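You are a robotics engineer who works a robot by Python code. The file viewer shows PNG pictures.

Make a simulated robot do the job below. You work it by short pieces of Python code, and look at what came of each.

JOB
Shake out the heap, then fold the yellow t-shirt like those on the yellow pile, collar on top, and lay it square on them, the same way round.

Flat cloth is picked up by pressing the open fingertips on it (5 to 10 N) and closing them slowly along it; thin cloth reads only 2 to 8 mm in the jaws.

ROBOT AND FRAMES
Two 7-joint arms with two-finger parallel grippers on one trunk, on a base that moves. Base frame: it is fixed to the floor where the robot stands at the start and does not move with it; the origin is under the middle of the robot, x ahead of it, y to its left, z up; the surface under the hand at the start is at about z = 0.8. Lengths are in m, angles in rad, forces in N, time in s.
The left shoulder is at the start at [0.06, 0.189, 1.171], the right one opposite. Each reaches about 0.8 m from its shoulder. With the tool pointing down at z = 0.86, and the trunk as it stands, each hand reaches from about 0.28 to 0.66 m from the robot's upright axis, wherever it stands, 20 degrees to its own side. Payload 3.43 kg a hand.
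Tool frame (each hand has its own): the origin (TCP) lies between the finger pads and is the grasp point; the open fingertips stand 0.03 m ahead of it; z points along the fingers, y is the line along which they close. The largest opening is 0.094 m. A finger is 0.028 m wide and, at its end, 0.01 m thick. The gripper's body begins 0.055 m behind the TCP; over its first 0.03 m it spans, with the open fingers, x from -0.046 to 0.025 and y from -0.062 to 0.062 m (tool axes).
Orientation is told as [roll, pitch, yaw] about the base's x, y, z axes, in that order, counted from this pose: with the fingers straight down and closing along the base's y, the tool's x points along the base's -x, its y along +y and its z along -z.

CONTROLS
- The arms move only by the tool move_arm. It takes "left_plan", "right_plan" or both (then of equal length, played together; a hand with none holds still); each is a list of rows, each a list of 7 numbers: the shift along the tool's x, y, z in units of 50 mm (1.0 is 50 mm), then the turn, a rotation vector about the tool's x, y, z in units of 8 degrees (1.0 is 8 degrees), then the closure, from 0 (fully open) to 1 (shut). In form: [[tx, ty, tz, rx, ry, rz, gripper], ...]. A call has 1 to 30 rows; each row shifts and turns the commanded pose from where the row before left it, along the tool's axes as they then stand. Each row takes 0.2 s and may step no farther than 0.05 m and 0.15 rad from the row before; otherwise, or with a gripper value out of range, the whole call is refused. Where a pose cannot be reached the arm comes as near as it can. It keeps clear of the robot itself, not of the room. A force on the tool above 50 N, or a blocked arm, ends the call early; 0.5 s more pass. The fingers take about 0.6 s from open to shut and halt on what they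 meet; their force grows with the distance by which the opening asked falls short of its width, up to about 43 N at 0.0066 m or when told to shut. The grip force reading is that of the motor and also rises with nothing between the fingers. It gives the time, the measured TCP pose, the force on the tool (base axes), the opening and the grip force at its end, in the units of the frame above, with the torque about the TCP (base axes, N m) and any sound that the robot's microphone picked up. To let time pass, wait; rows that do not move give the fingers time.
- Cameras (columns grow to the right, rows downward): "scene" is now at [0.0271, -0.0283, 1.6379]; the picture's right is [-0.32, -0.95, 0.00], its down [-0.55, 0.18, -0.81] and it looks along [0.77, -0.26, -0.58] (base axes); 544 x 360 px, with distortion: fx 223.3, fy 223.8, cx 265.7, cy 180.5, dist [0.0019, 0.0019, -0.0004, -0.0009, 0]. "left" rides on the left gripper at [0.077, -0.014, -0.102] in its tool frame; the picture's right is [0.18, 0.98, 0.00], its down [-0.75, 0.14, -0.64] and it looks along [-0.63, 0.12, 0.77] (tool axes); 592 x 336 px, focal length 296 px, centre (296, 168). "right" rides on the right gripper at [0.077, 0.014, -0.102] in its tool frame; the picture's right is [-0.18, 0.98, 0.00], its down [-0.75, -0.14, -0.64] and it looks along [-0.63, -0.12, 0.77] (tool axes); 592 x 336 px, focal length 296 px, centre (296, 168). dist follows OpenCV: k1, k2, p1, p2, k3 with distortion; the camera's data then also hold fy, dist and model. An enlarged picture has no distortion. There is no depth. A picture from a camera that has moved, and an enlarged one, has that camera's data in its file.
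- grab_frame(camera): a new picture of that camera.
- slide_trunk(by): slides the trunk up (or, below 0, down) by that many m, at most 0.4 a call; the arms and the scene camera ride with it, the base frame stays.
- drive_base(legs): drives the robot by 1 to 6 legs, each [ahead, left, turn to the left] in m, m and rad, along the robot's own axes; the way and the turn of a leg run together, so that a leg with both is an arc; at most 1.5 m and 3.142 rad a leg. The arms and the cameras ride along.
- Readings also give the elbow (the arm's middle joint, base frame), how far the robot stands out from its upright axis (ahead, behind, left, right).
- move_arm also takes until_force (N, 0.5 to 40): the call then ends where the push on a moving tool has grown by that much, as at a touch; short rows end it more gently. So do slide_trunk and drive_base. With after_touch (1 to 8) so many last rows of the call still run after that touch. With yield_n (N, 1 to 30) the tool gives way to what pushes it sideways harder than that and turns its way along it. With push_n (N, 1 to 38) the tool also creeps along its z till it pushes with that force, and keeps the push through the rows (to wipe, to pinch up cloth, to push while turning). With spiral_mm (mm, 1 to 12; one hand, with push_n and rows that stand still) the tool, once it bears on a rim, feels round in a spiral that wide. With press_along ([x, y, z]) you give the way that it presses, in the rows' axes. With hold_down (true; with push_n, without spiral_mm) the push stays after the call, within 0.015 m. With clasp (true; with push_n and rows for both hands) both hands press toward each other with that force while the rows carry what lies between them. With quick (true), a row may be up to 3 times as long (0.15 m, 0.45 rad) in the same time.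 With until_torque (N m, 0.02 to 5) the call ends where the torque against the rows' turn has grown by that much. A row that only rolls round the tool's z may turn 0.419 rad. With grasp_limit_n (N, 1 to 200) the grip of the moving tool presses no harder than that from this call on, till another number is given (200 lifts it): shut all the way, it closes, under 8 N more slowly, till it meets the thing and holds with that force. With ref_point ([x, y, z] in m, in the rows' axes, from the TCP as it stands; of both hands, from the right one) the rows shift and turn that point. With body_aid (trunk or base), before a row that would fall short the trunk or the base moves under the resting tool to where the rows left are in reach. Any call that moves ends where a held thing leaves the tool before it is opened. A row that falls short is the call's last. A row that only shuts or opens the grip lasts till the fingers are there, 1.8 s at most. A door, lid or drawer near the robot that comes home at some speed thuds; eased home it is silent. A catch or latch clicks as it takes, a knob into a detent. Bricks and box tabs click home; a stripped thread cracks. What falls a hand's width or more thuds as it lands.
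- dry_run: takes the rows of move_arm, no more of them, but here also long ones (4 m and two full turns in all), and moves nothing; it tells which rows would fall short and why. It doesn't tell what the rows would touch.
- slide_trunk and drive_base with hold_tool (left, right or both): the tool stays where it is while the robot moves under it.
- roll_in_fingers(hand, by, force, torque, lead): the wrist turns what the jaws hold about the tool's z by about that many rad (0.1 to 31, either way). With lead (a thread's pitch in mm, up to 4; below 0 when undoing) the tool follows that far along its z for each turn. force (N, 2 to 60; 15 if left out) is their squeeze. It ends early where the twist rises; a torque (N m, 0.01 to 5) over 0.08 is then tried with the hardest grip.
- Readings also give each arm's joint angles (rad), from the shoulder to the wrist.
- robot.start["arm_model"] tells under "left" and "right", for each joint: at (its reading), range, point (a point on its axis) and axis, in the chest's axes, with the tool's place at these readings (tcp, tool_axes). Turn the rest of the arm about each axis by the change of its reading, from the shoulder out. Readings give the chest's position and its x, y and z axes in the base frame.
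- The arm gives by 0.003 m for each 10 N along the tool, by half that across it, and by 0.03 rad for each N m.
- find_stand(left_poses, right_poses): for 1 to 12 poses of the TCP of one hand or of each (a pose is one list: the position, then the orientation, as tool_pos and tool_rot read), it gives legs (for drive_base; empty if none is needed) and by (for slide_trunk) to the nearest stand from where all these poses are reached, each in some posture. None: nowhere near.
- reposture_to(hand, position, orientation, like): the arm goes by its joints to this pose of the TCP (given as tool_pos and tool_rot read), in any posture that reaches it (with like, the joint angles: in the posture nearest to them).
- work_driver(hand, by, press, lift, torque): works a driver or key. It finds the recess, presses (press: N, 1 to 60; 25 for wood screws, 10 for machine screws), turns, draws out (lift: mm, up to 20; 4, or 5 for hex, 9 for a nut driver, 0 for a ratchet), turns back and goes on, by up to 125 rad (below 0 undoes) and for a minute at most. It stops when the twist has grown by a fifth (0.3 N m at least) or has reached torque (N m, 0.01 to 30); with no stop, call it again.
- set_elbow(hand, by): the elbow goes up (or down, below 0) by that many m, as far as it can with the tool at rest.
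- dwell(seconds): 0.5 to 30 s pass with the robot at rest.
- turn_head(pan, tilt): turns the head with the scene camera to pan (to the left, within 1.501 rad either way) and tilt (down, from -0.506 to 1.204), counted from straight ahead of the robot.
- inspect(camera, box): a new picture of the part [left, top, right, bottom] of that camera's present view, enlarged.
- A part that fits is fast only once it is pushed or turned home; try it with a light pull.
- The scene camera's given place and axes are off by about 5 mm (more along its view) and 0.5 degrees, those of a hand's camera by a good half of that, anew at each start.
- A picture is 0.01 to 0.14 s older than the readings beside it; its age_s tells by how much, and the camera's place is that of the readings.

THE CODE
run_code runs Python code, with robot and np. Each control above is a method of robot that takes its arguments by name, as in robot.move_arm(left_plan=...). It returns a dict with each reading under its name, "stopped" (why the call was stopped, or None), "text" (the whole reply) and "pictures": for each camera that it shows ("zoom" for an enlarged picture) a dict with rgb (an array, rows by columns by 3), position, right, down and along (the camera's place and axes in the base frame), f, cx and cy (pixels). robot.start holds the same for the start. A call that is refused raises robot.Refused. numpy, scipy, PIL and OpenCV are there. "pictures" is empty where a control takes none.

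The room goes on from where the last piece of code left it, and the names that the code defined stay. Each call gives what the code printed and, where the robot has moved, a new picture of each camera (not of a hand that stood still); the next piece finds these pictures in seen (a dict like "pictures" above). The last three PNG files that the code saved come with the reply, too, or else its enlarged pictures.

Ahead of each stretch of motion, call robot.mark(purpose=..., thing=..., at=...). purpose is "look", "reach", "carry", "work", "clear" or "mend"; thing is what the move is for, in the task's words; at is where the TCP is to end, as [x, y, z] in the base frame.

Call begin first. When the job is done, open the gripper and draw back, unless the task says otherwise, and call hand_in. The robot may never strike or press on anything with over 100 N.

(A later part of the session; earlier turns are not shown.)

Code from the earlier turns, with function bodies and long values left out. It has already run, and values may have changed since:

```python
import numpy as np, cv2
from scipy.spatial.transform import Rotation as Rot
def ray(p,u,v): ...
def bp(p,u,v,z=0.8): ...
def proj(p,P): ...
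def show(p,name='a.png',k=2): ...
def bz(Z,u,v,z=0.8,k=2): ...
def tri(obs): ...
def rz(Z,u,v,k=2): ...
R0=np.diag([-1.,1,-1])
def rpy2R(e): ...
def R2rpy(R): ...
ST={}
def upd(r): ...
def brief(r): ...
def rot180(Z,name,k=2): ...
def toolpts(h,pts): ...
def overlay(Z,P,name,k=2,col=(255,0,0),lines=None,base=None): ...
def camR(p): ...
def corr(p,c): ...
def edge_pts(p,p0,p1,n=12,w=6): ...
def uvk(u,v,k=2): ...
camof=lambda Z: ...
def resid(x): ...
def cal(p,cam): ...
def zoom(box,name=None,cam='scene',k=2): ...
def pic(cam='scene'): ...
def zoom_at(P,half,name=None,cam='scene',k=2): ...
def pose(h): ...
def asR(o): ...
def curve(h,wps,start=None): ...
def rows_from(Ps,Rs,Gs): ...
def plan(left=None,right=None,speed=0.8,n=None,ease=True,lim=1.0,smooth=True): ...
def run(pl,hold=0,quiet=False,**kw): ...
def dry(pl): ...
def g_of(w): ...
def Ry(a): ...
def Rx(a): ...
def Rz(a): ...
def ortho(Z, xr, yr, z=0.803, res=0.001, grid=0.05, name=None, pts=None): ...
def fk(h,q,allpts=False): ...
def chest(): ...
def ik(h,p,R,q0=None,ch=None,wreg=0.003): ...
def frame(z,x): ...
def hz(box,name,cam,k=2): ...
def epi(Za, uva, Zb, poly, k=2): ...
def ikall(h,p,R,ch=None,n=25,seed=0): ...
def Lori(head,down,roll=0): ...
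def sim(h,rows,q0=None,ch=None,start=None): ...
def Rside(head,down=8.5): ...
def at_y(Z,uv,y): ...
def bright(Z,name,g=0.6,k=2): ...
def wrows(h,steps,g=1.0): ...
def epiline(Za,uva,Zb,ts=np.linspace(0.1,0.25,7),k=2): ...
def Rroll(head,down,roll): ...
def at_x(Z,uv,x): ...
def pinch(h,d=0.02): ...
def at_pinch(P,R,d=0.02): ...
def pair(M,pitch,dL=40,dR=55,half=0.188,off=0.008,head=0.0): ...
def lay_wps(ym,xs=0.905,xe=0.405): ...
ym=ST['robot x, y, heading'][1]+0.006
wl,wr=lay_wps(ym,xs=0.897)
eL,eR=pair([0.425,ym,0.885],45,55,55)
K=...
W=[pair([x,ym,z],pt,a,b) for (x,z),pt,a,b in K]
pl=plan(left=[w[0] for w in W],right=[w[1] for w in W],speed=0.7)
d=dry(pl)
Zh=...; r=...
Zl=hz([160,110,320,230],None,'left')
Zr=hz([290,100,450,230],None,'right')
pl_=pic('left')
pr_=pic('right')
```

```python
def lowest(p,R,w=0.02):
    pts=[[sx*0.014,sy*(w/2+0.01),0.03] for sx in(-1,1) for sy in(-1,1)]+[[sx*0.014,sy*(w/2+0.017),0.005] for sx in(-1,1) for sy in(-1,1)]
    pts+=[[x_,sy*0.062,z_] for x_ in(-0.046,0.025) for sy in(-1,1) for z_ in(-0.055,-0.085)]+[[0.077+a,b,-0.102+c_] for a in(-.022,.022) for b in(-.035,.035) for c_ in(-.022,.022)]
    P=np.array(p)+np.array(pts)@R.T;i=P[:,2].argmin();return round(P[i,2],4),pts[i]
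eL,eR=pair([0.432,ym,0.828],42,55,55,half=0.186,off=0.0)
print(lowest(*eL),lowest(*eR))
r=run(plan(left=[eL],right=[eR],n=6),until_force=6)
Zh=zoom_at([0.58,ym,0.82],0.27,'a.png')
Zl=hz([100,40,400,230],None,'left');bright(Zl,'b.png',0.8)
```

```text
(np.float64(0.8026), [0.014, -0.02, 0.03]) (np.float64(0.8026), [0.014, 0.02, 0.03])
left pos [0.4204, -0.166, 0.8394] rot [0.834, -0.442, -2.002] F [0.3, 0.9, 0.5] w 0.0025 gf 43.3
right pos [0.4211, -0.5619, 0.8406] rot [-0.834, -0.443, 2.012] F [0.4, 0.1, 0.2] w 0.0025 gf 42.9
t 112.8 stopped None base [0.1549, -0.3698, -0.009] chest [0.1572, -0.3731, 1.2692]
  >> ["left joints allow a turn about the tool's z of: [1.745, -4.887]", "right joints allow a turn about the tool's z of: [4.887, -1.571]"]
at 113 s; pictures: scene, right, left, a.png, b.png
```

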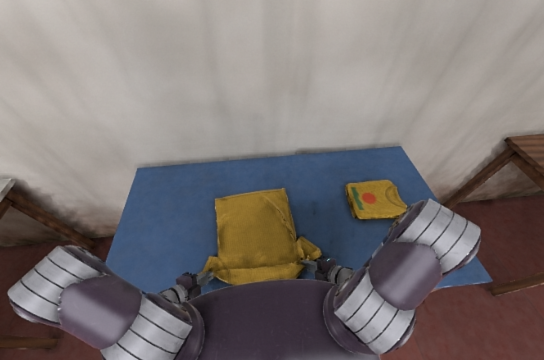

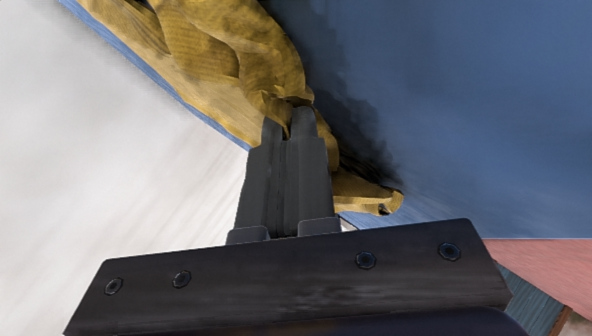

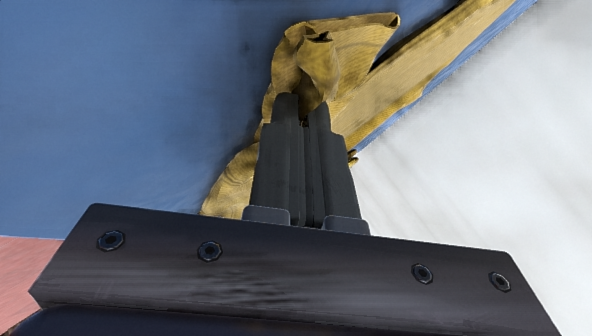

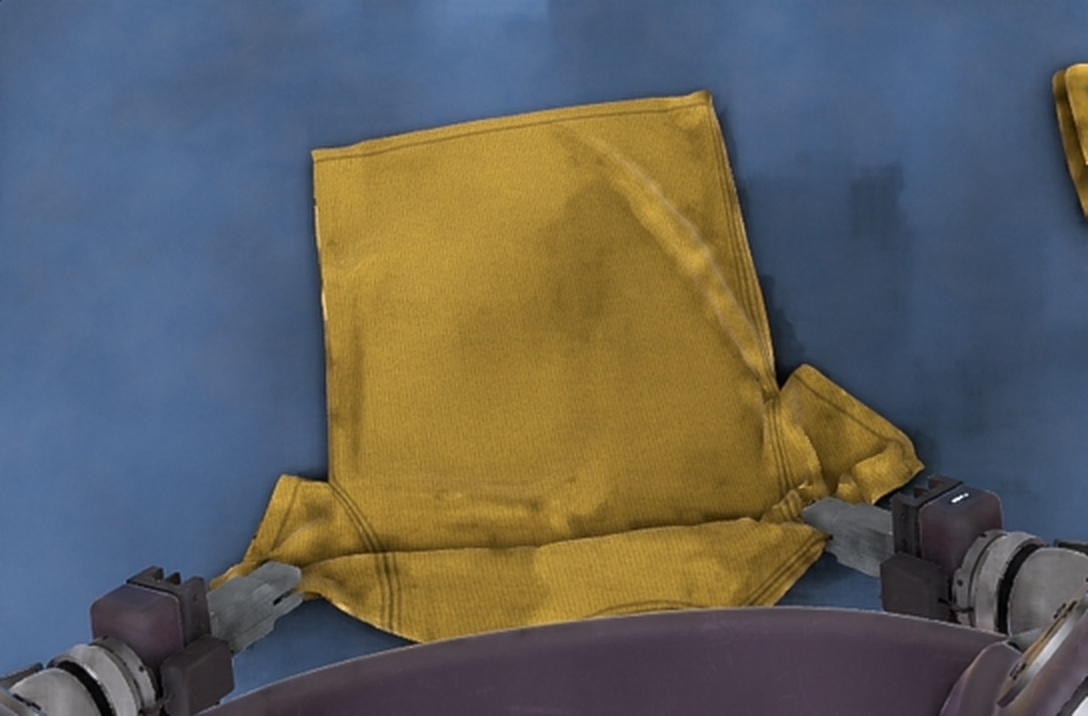

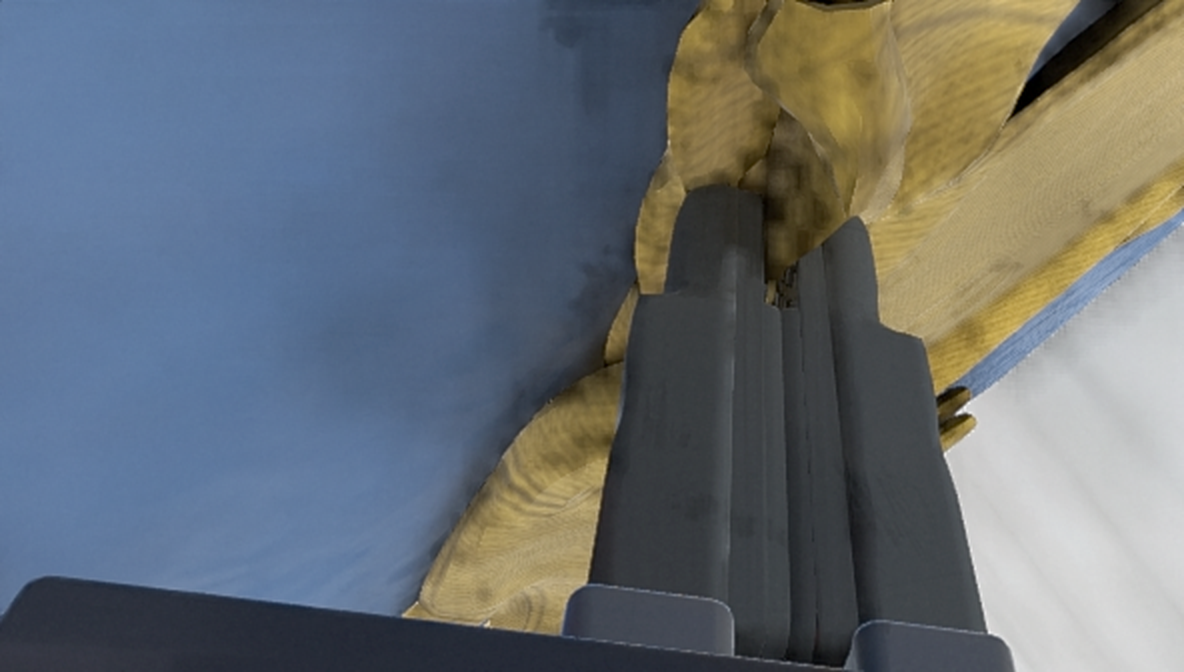

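```python
pL,RL=pose('left');pR,RR_=pose('right')
d1=np.array([-0.033,0,0.003])
r=run(plan(left=[(pL+d1,)],right=[(pR+d1,)],n=4),quiet=True)
Zh=zoom_at([0.58,ym,0.82],0.27,'a.png')
pL,RL=pose('left');pR,RR_=pose('right')
robot.mark(purpose='clear',thing='let go of the yellow t-shirt',at=[0.42,-0.10,0.97])
up=np.array([0,0,1.])
wl=[(pL+0.012*up-0.005*RL[:,2],None,g_of(0.028)),(pL+0.022*up-0.045*RL[:,2],None,g_of(0.035)),([0.40,ym+0.27,0.97],Rz(0.25)@RL,g_of(0.05))]
wr=[(pR+0.012*up-0.005*RR_[:,2],None,g_of(0.028)),(pR+0.022*up-0.045*RR_[:,2],None,g_of(0.035)),([0.40,ym-0.27,0.97],Rz(-0.25)@RR_,g_of(0.05))]
pl=plan(left=wl,right=wr,n=9)
for k in pl:
    pl[k][0][6]=g_of(0.022);pl[k][1][6]=g_of(0.028)
d=dry(pl)
```

```text
>> ["left joints allow a turn about the tool's z of: [1.571, -4.887]", "right joints allow a turn about the tool's z of: [4.887, -1.571]"]
9 rows: every row is in reach
at 114 s; pictures: scene, right, left, a.png
```

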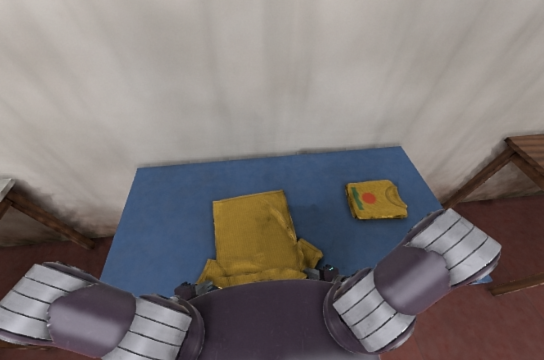

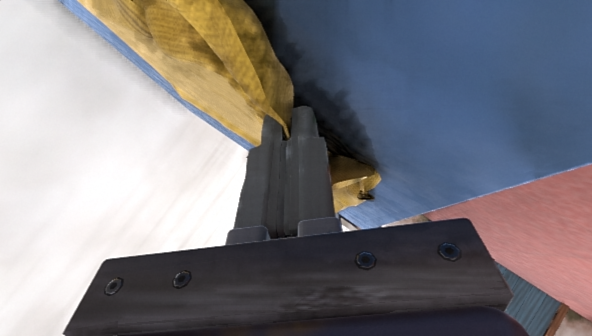

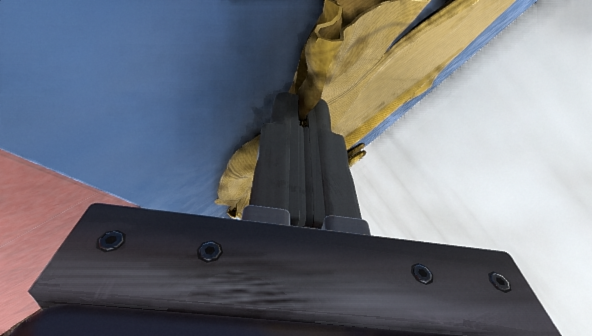

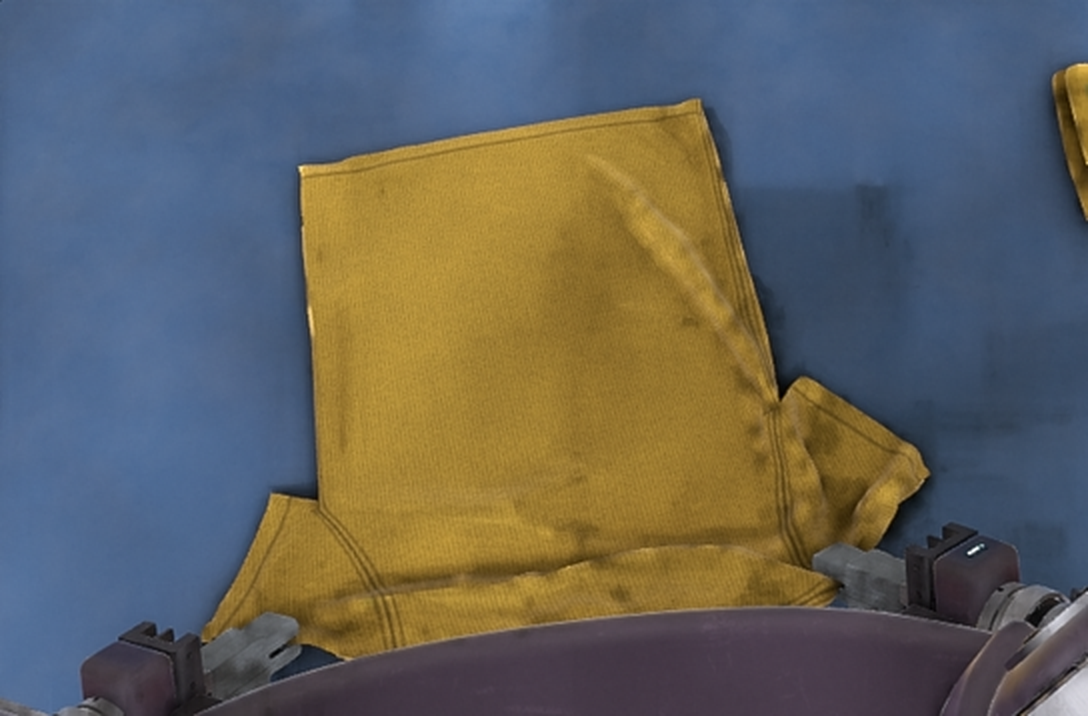

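```python
r=run(pl)
Zh=zoom_at([0.58,ym,0.82],0.27,'a.png')
```

```text
left pos [0.3998, -0.0946, 0.9709] rot [0.833, -0.433, -1.754] F [0.4, 1.0, 0.9] w 0.0484 gf 0.0
right pos [0.3994, -0.6331, 0.9704] rot [-0.836, -0.443, 1.766] F [0.5, 0.4, 0.1] w 0.0484 gf 0.0
t 116.5 stopped None base [0.1549, -0.3698, -0.009] chest [0.1565, -0.3731, 1.2694]
  >> ["left joints allow a turn about the tool's z of: [1.92, -4.712]", "right joints allow a turn about the tool's z of: [2.618, -1.745]"]
at 116 s; pictures: scene, right, left, a.png
```

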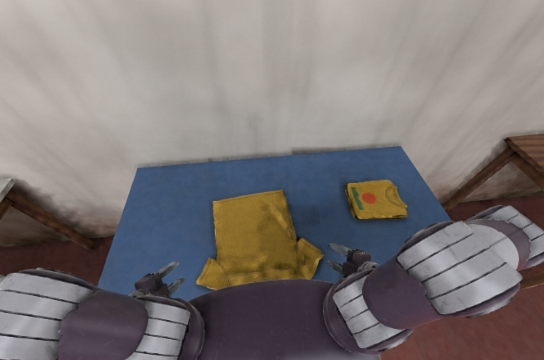

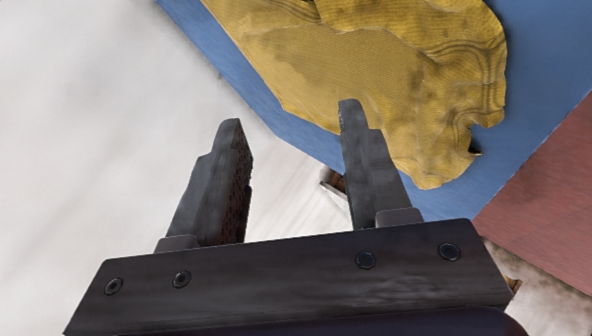

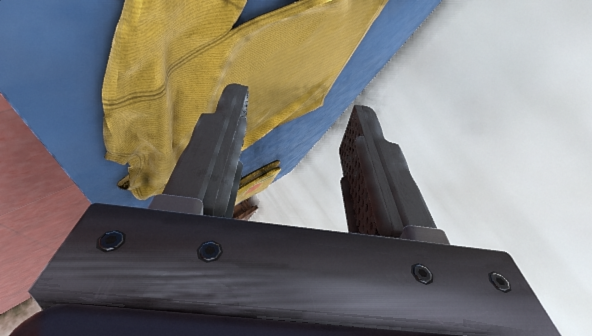

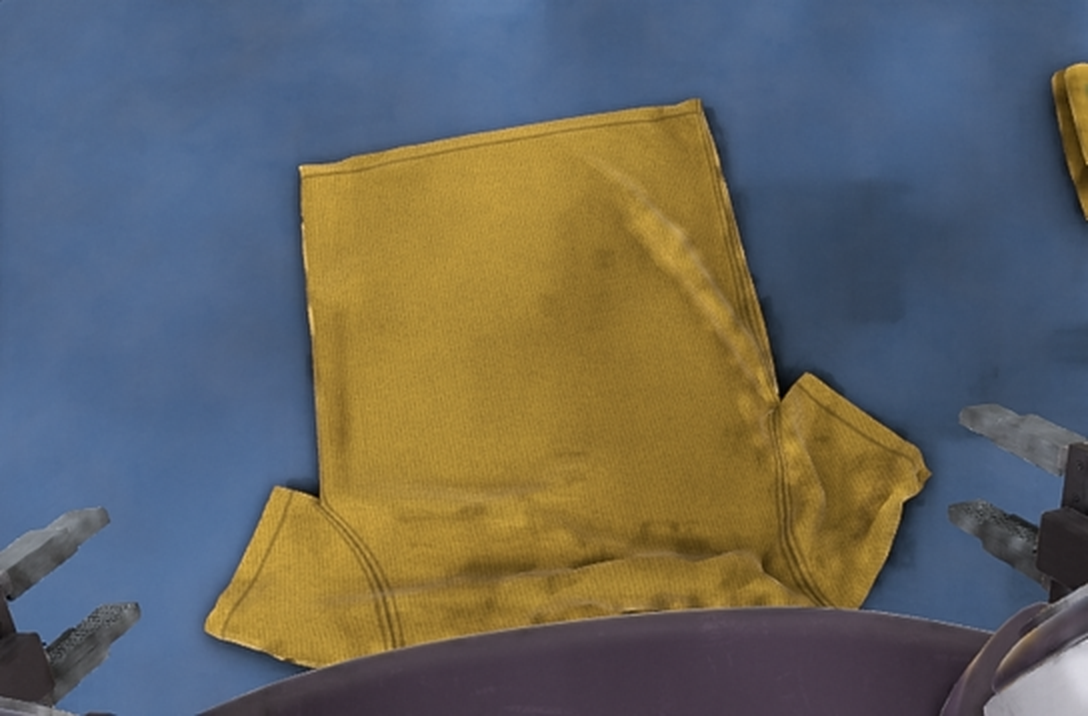

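```python
print(ST['left_joint angles'],ST['right_joint angles'],ST['left_elbow'],ST['right_elbow'])
Zl=hz([60,0,400,220],None,'left');Zr=hz([220,0,560,220],None,'right')
ortho(Zh,(0.28,0.90),(-0.70,-0.05),0.803,0.0008,name='a.png')
ortho([Zl],(0.28,0.62),(-0.70,-0.05),0.806,0.0006,name='b.png')
ortho([Zr],(0.28,0.62),(-0.70,-0.05),0.806,0.0006,name='c.png');
```

```text
[1.332, 0.644, 0.948, 1.95, -1.545, -0.857, -1.524] [1.279, 0.38, 1.314, 1.751, -1.609, -0.871, -1.384] [0.2791, 0.0608, 1.3591] [0.2751, -0.7661, 1.364]
at 116 s; pictures: a.png, b.png, c.png
```

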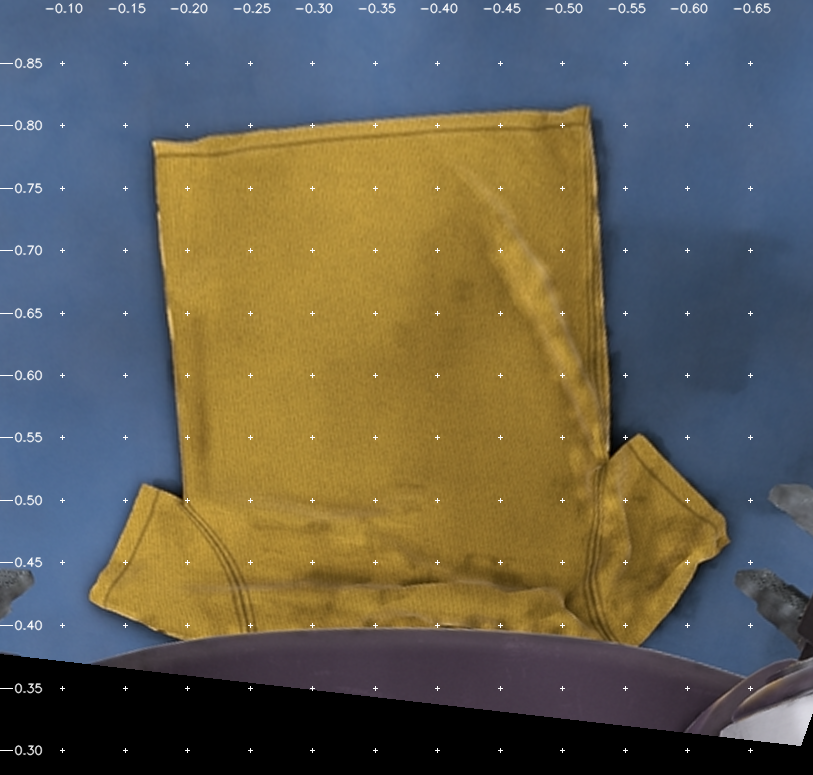

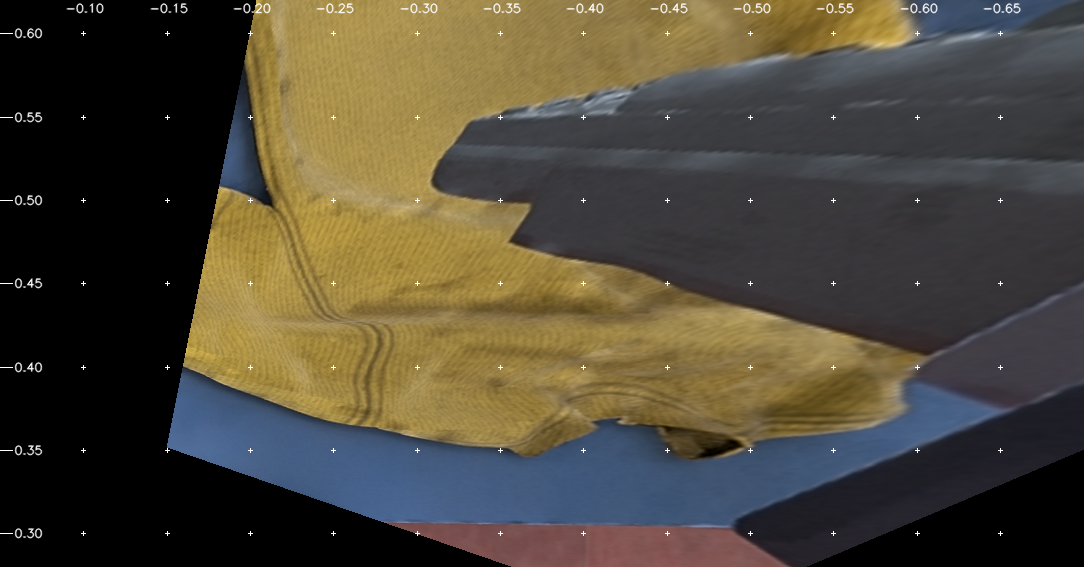

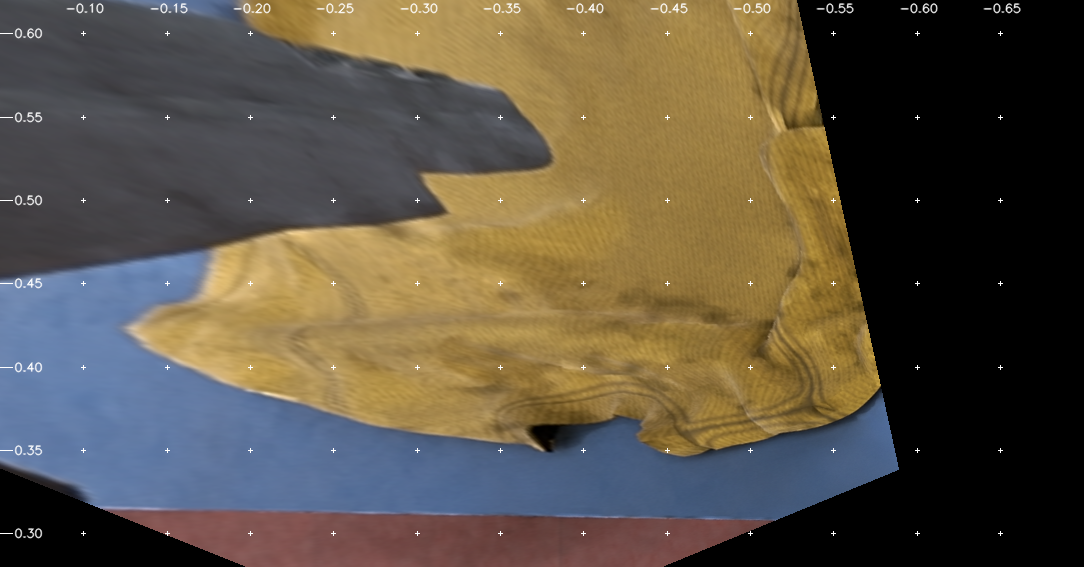

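```python
robot.mark(purpose='reach',thing='hem corners of the yellow t-shirt',at=[0.77,-0.19,0.84])
r=upd(robot.drive_base(legs=[[0.145,0.02,0]]));brief(r)
Zh=zoom_at([0.72,-0.35,0.803],0.15)
ortho(Zh,(0.6,0.86),(-0.57,-0.13),0.803,0.0004,name='a.png');
```

```text
left pos [0.5451, -0.074, 0.9702] rot [0.833, -0.435, -1.752] F [0.7, 0.9, 0.9] w 0.0484 gf 0.0
right pos [0.5451, -0.6124, 0.9698] rot [-0.836, -0.443, 1.768] F [0.3, -0.1, 0.3] w 0.0484 gf 0.0
t 118.3 stopped None base [0.3027, -0.352, -0.003] chest [0.3026, -0.3528, 1.2695]
at 118 s; pictures: scene, right, left, a.png
```

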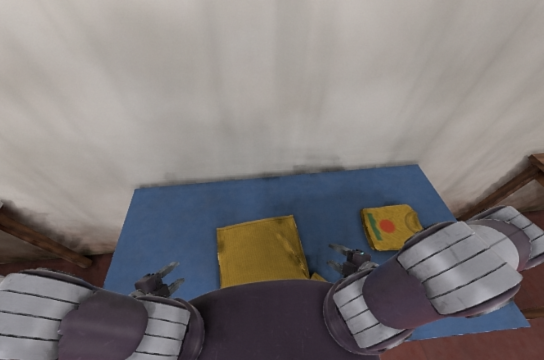

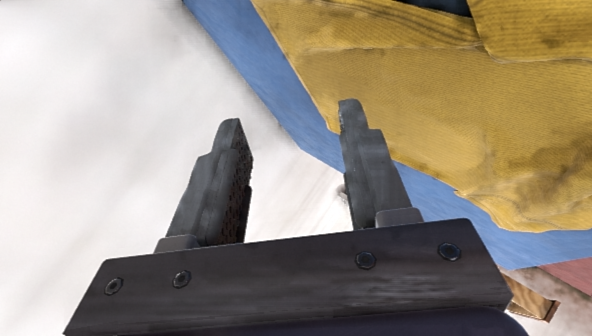

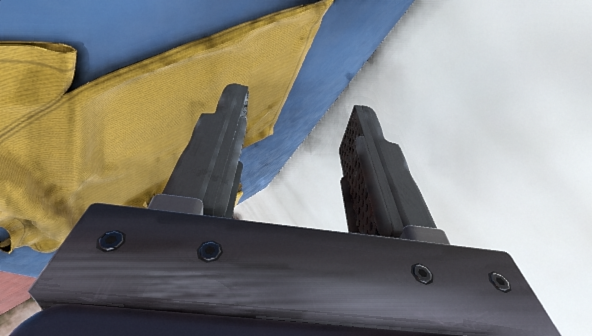

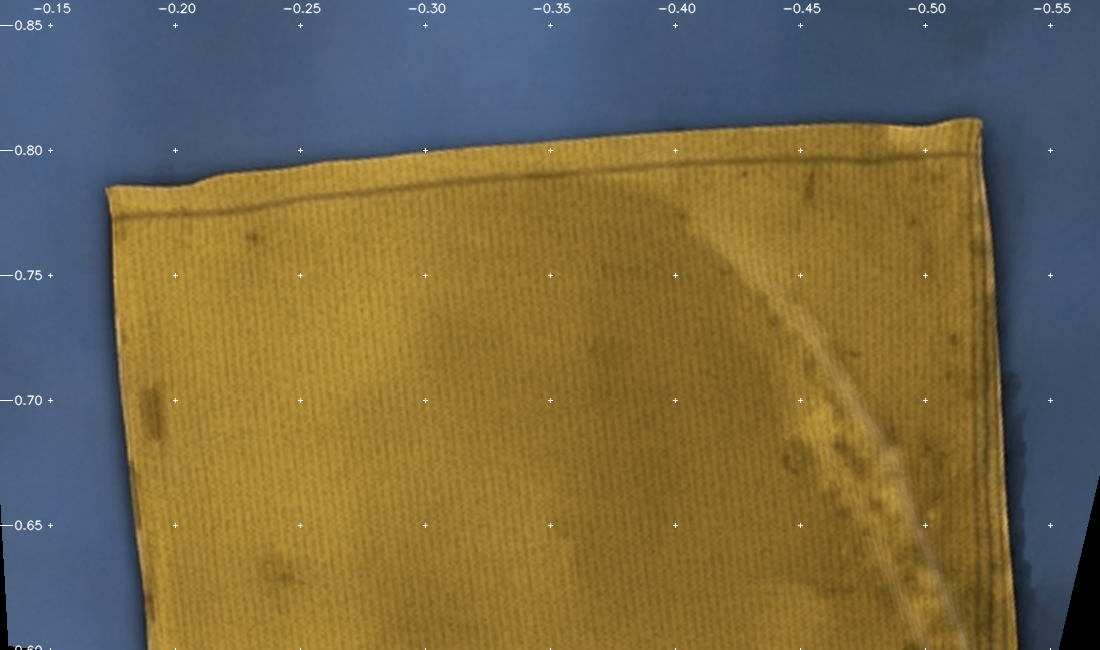

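```python
def Rdown(yaw,tilt_axis=None,tilt=0):
    R=Rz(np.radians(yaw))@R0
    if tilt: 
        a=np.radians(tilt_axis);R=Rot.from_rotvec(np.radians(tilt)*np.array([np.cos(a),np.sin(a),0])).as_matrix()@R
    return R
gl=np.array([0.764,-0.1845,0.845]);gr=np.array([0.791,-0.5145,0.845])
for x1,z1 in ((0.545,0.98),(0.56,0.97),(0.58,0.96)):
    pl=plan(left=[([x1,-0.085,z1],Rdown(-62),g_of(0.045)),([0.72,-0.165,0.90],Rdown(-10)),(gl,Rdown(3))],
            right=[([x1,-0.605,z1],Rdown(62),g_of(0.045)),([0.745,-0.535,0.90],Rdown(14)),(gr,Rdown(3))],speed=0.85)
    d=dry(pl)
print(sim('left',pl['left_plan'])[:,3:7].round(2))
```

```text
18 rows: every row is in reach
18 rows: every row is in reach
18 rows: every row is in reach
[[ 1.97 -1.46 -0.83 -1.53]
 [ 2.02 -1.28 -0.78 -1.52]
 [ 2.06 -1.1  -0.73 -1.5 ]
 [ 2.09 -0.91 -0.67 -1.45]
 [ 2.1  -0.74 -0.58 -1.38]
 [ 2.1  -0.58 -0.47 -1.31]
 [ 2.07 -0.44 -0.33 -1.25]
 [ 2.   -0.29 -0.16 -1.23]
 [ 1.86 -0.21 -0.01 -1.17]
 [ 1.84 -0.12  0.   -1.08]
 [ 1.79 -0.01  0.03 -1.01]
 [ 1.73  0.01  0.06 -0.84]
 [ 1.65  0.01  0.1  -0.65]
 [ 1.56  0.    0.14 -0.46]
 [ 1.46  0.    0.19 -0.29]
 [ 1.36  0.    0.23 -0.13]
 [ 1.21  0.    0.28  0.03]
 [ 1.12  0.    0.31  0.1 ]]
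at 118 s; pictures: scene
```

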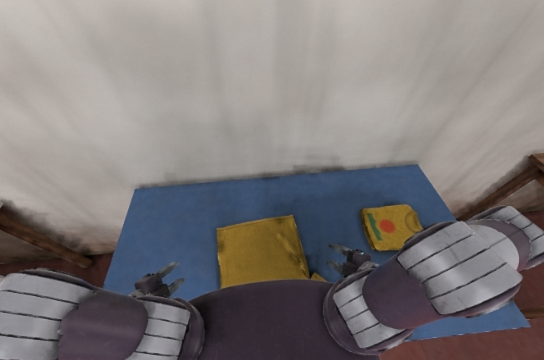

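```python
gl[2]=gr[2]=0.85
pl=plan(left=[([0.56,-0.085,0.97],Rdown(-62),g_of(0.045)),([0.72,-0.165,0.90],Rdown(-10)),(gl,Rdown(3))],
        right=[([0.56,-0.605,0.97],Rdown(62),g_of(0.045)),([0.745,-0.535,0.90],Rdown(14)),(gr,Rdown(3))],speed=0.85)
r=run(pl);print(r['left_joint angles'],r['right_joint angles'])
def tips(h,w=None,dz=0):
    p,R=pose(h);w=ST[h+'_width'] if w is None else w
    P=p+np.array([[sx*0.014,sy*(w/2+t),0.03] for sy in(-1,1) for (sx,t) in((-1,0),(1,0),(1,0.01),(-1,0.01))])@R.T
    return P
def foot(h,Z,name,z=0.803):
    P=tips(h);p,R=pose(h);Q=P+np.outer((z-P[:,2])/R[2,2],R[:,2])
    ln=[(0,1),(1,2),(2,3),(3,0),(4,5),(5,6),(6,7),(7,4)]
    im=overlay(Z,P,name,col=(0,255,0),lines=ln);overlay(Z,Q,name,col=(255,0,0),lines=ln,base=im)
Zl=zoom([170,0,430,190],None,'left');Zr=zoom([170,0,430,190],None,'right')
foot('left',Zl,'a.png');foot('right',Zr,'b.png')
```

```text
left pos [0.7629, -0.1853, 0.8504] rot [0.002, 0.004, 0.054] F [-0.4, 0.1, 0.2] w 0.0455 gf 0.0
right pos [0.7901, -0.5145, 0.8505] rot [0.004, 0.004, 0.05] F [0.3, -0.2, 0.2] w 0.0455 gf 0.0
t 122.3 stopped None base [0.3026, -0.352, -0.003] chest [0.3042, -0.3533, 1.2729]
  >> ["left joints allow a turn about the tool's z of: [2.967, -2.793]", "right joints allow a turn about the tool's z of: [2.967, -2.967]"]
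[-0.047, 1.15, 0.363, 1.403, -0.007, 0.227, 0.113] [-0.066, 1.192, 0.356, 1.258, 0.012, 0.337, 0.0]
at 122 s; pictures: scene, right, left, a.png, b.png
```

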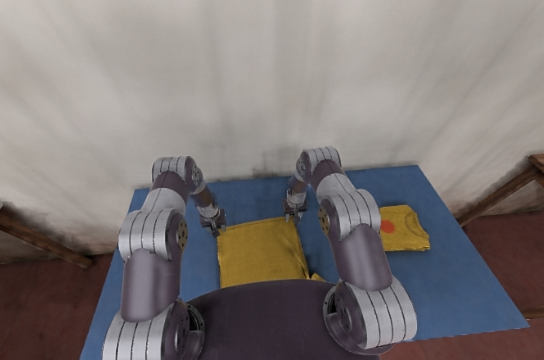

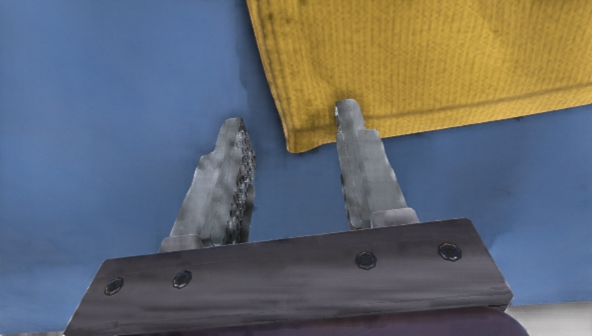

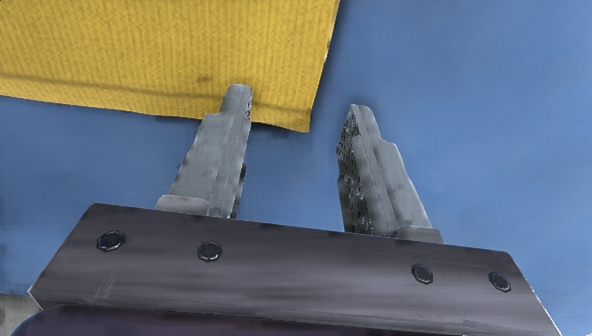

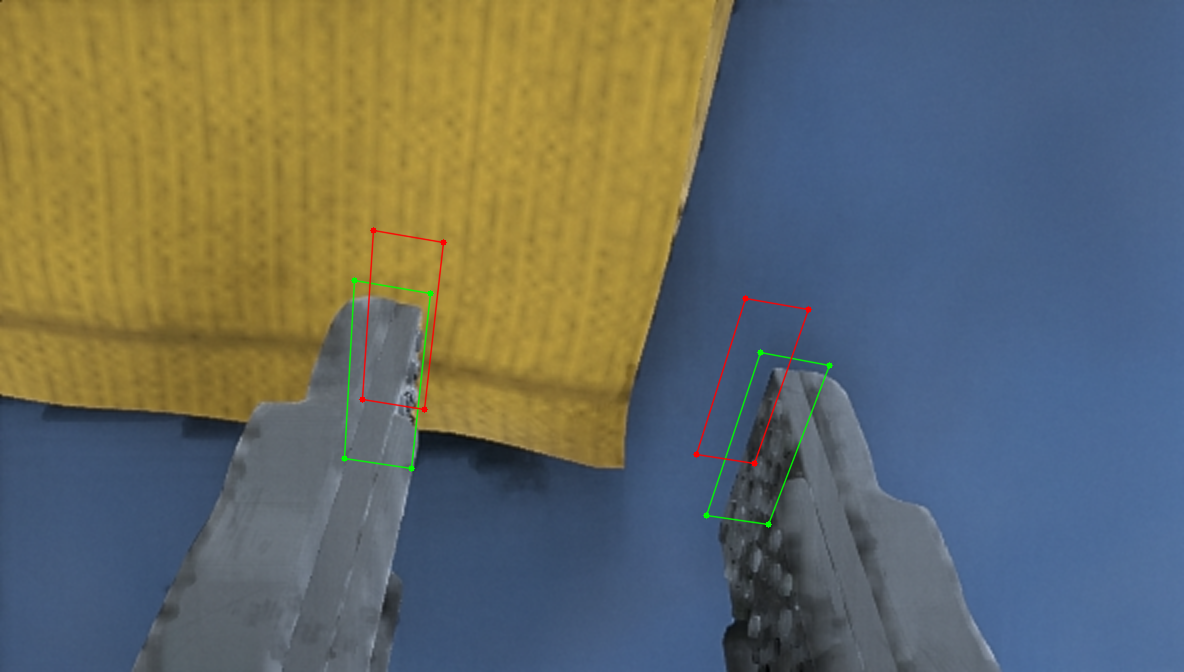

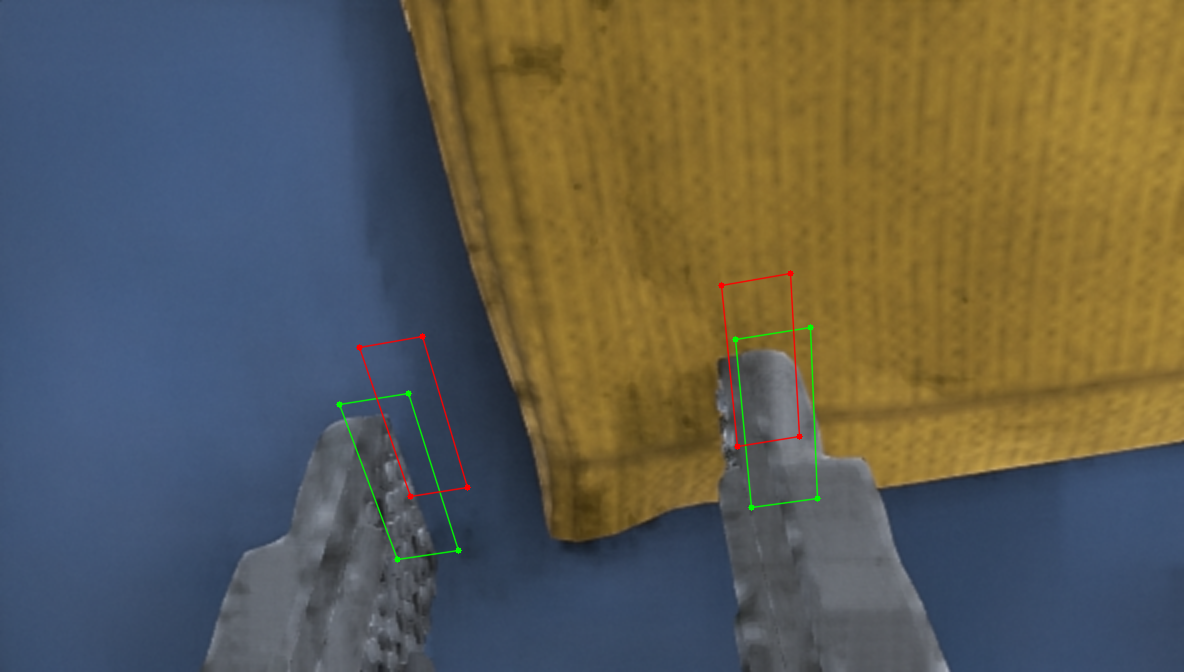

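```python
def pinch_rows(h,sgn,w0=0.045,down=0.016,keep=1.0,n=6,wait=3):
    """sgn: tool-y side of the finger that stays put"""
    g0=g_of(w0);rows=[[0,0,down/0.05,0,0,0,g0]]+[[0,0,0,0,0,0,g0]]*wait
    sh=keep*sgn*(w0-0.006)/2/0.05
    for i in range(n): rows.append([0,sh/n,0,0,0,0,g0+(g_of(0.004)-g0)*(i+1)/n])
    rows.append([0,0,0,0,0,0,1.0])
    return rows
r=run(dict(left_plan=pinch_rows('left',-1),right_plan=pinch_rows('right',1)),push_n=6)
Zl=zoom([170,0,430,190],'a.png','left');Zr=zoom([170,0,430,190],'b.png','right')
```

```text
left pos [0.7645, -0.2043, 0.8302] rot [-0.002, -0.002, 0.054] F [-0.3, 1.4, 6.2] w 0.0035 gf 8.7
right pos [0.7897, -0.4952, 0.8338] rot [0.0, -0.004, 0.052] F [0.4, -0.9, 4.9] w 0.0041 gf 7.6
t 129.4 stopped None base [0.3025, -0.352, -0.003] chest [0.3022, -0.3531, 1.2732]
  >> ["left joints allow a turn about the tool's z of: [3.142, -2.793]", "right joints allow a turn about the tool's z of: [2.967, -2.967]"]
at 129 s; pictures: scene, right, left, a.png, b.png
```

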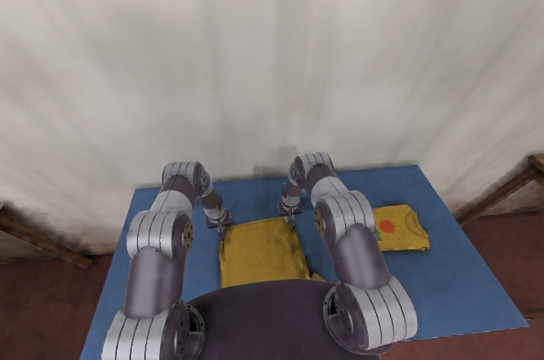

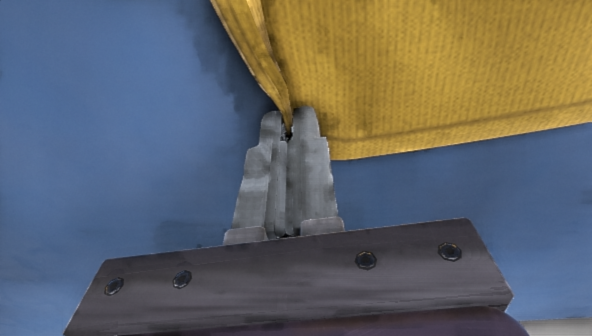

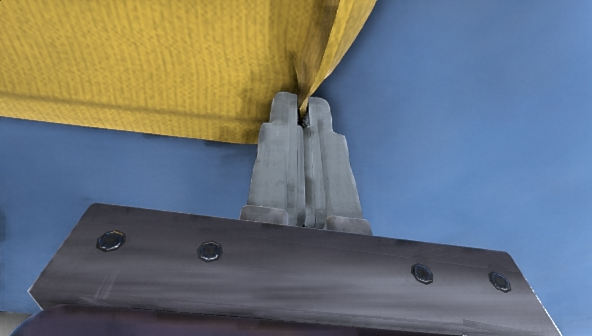

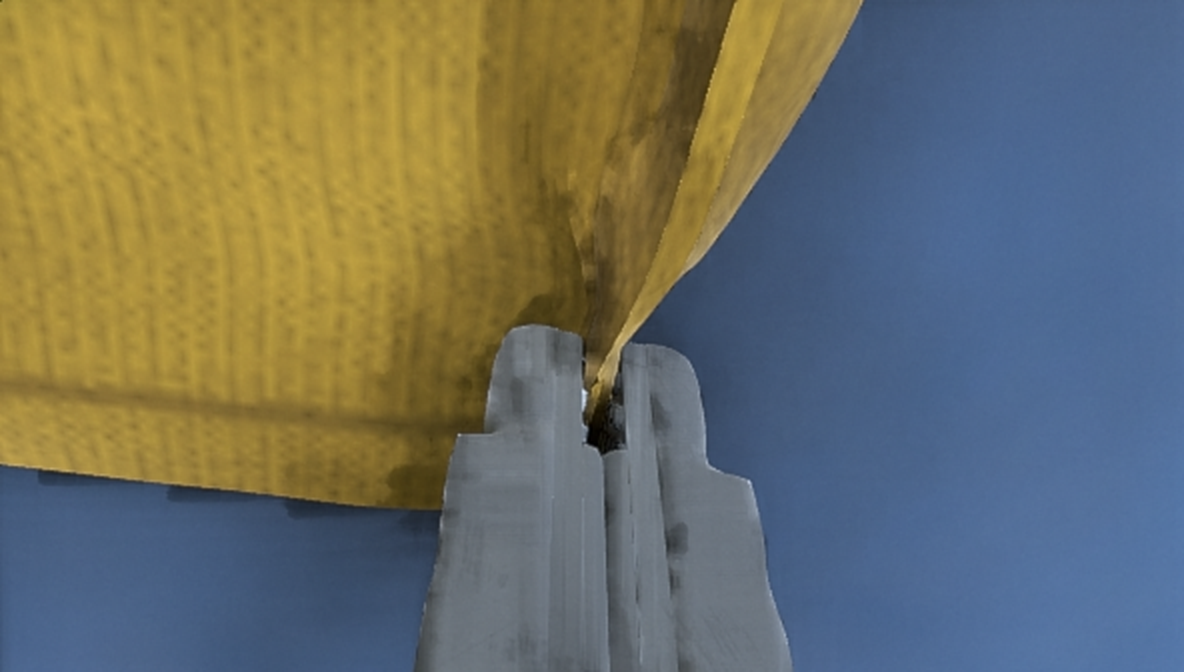

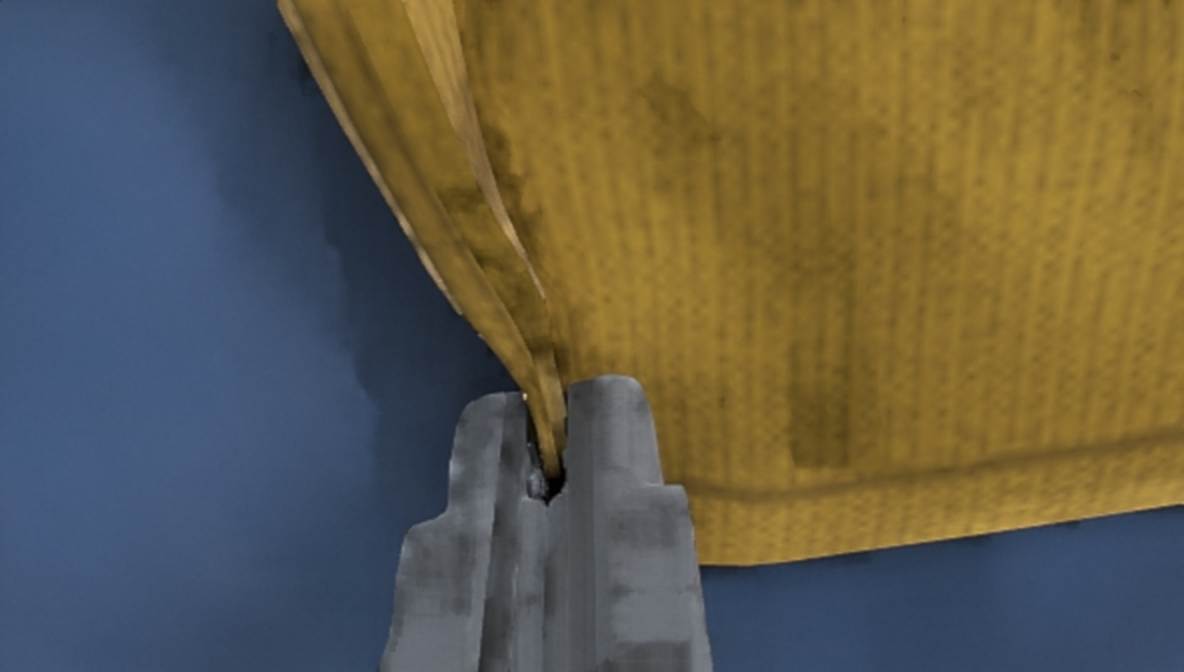

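```python
pL,RL=pose('left');pR,RR_=pose('right')
robot.mark(purpose='work',thing='pull the yellow t-shirt smooth by its hem',at=[0.855,-0.197,0.838])
r=run(plan(left=[(pL+[0.004,0.001,0.012],),([0.82,-0.199,0.846],Rdown(1)),([0.856,-0.196,0.838],Rdown(0))],right=[(pR+[0.003,-0.001,0.012],),([0.83,-0.494,0.849],Rdown(1)),([0.860,-0.494,0.841],Rdown(0))],n=9))
Zh=zoom_at([0.70,-0.35,0.803],0.25,'a.png')
```

```text
left pos [0.8552, -0.1964, 0.8355] rot [0.002, -0.002, -0.003] F [-0.5, -0.3, 0.2] w 0.0034 gf 8.8
right pos [0.8602, -0.4936, 0.8394] rot [0.001, 0.003, -0.002] F [0.1, 0.4, 0.3] w 0.0041 gf 6.9
t 132.3 stopped None base [0.3025, -0.352, -0.003] chest [0.3042, -0.353, 1.2728]
  >> ["left joints allow a turn about the tool's z of: [2.967, -2.967]", "right joints allow a turn about the tool's z of: [2.793, -2.967]"]
at 132 s; pictures: scene, right, left, a.png
```

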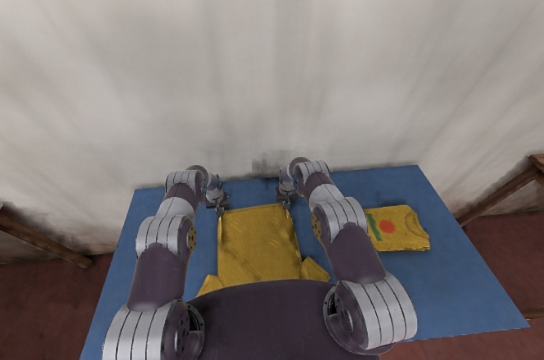

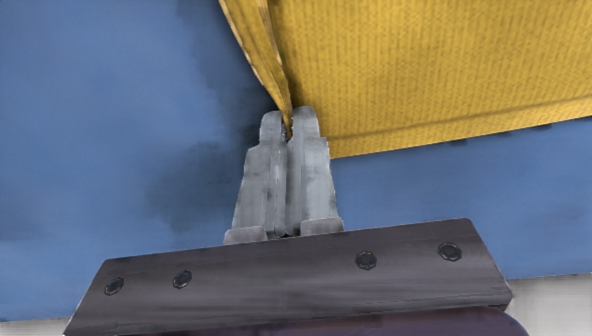

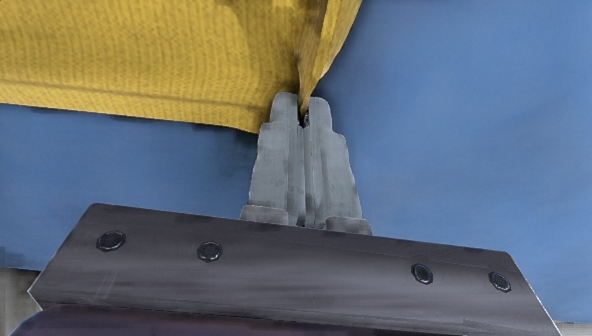

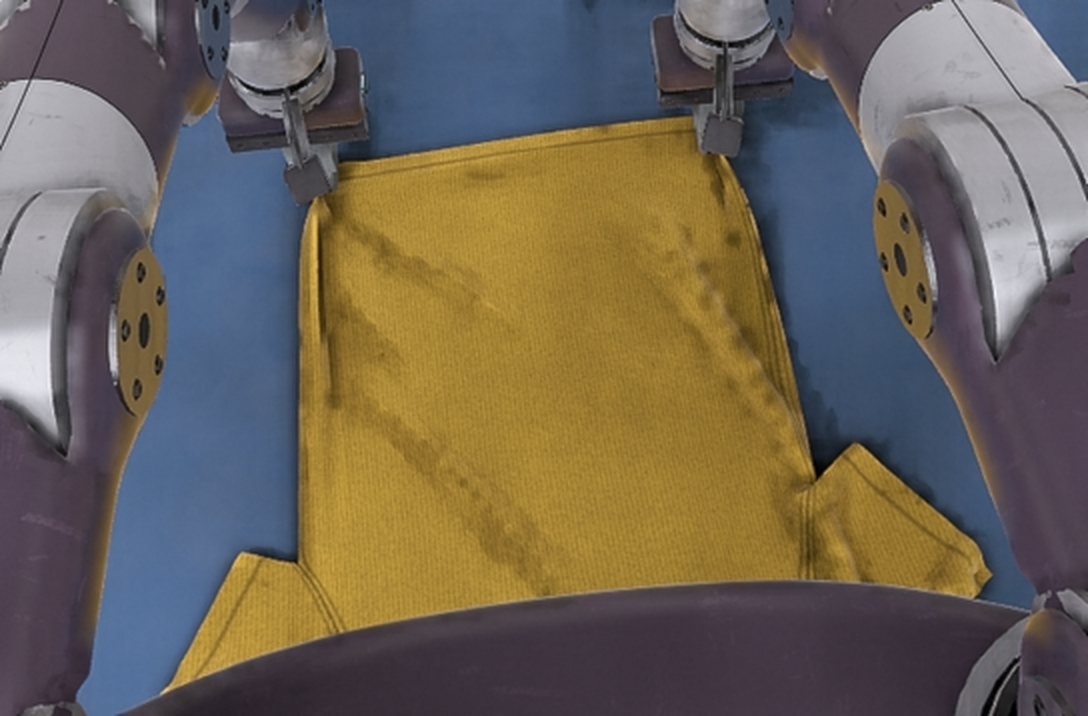

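```python
pL,RL=pose('left');pR,RR_=pose('right')
robot.mark(purpose='clear',thing='let go of the hem',at=[0.80,-0.14,0.95])
g=g_of(0.045)
pl=plan(left=[(pL+[0,0.018,0.002],None,g),(pL+[-0.003,0.022,0.04],),([0.80,-0.14,0.96],)],right=[(pR+[0,-0.018,0.002],None,g),(pR+[-0.003,-0.022,0.04],),([0.80,-0.55,0.96],)],n=9)
for k in pl: pl[k][0][6]=g_of(0.018);pl[k][1][6]=g_of(0.04)
r=run(pl)
Zh=zoom_at([0.72,-0.35,0.803],0.25,'a.png')
```

```text
left pos [0.8006, -0.1397, 0.9604] rot [0.0, -0.002, -0.003] F [-0.2, -0.2, 0.0] w 0.0451 gf 0.0
right pos [0.7996, -0.5503, 0.9599] rot [0.001, 0.003, -0.002] F [0.4, 0.1, 0.2] w 0.0454 gf 0.0
t 134.6 stopped None base [0.3025, -0.352, -0.003] chest [0.3035, -0.3531, 1.2729]
  >> ["left joints allow a turn about the tool's z of: [2.967, -2.967]", "right joints allow a turn about the tool's z of: [2.967, -2.967]"]
at 135 s; pictures: scene, right, left, a.png
```

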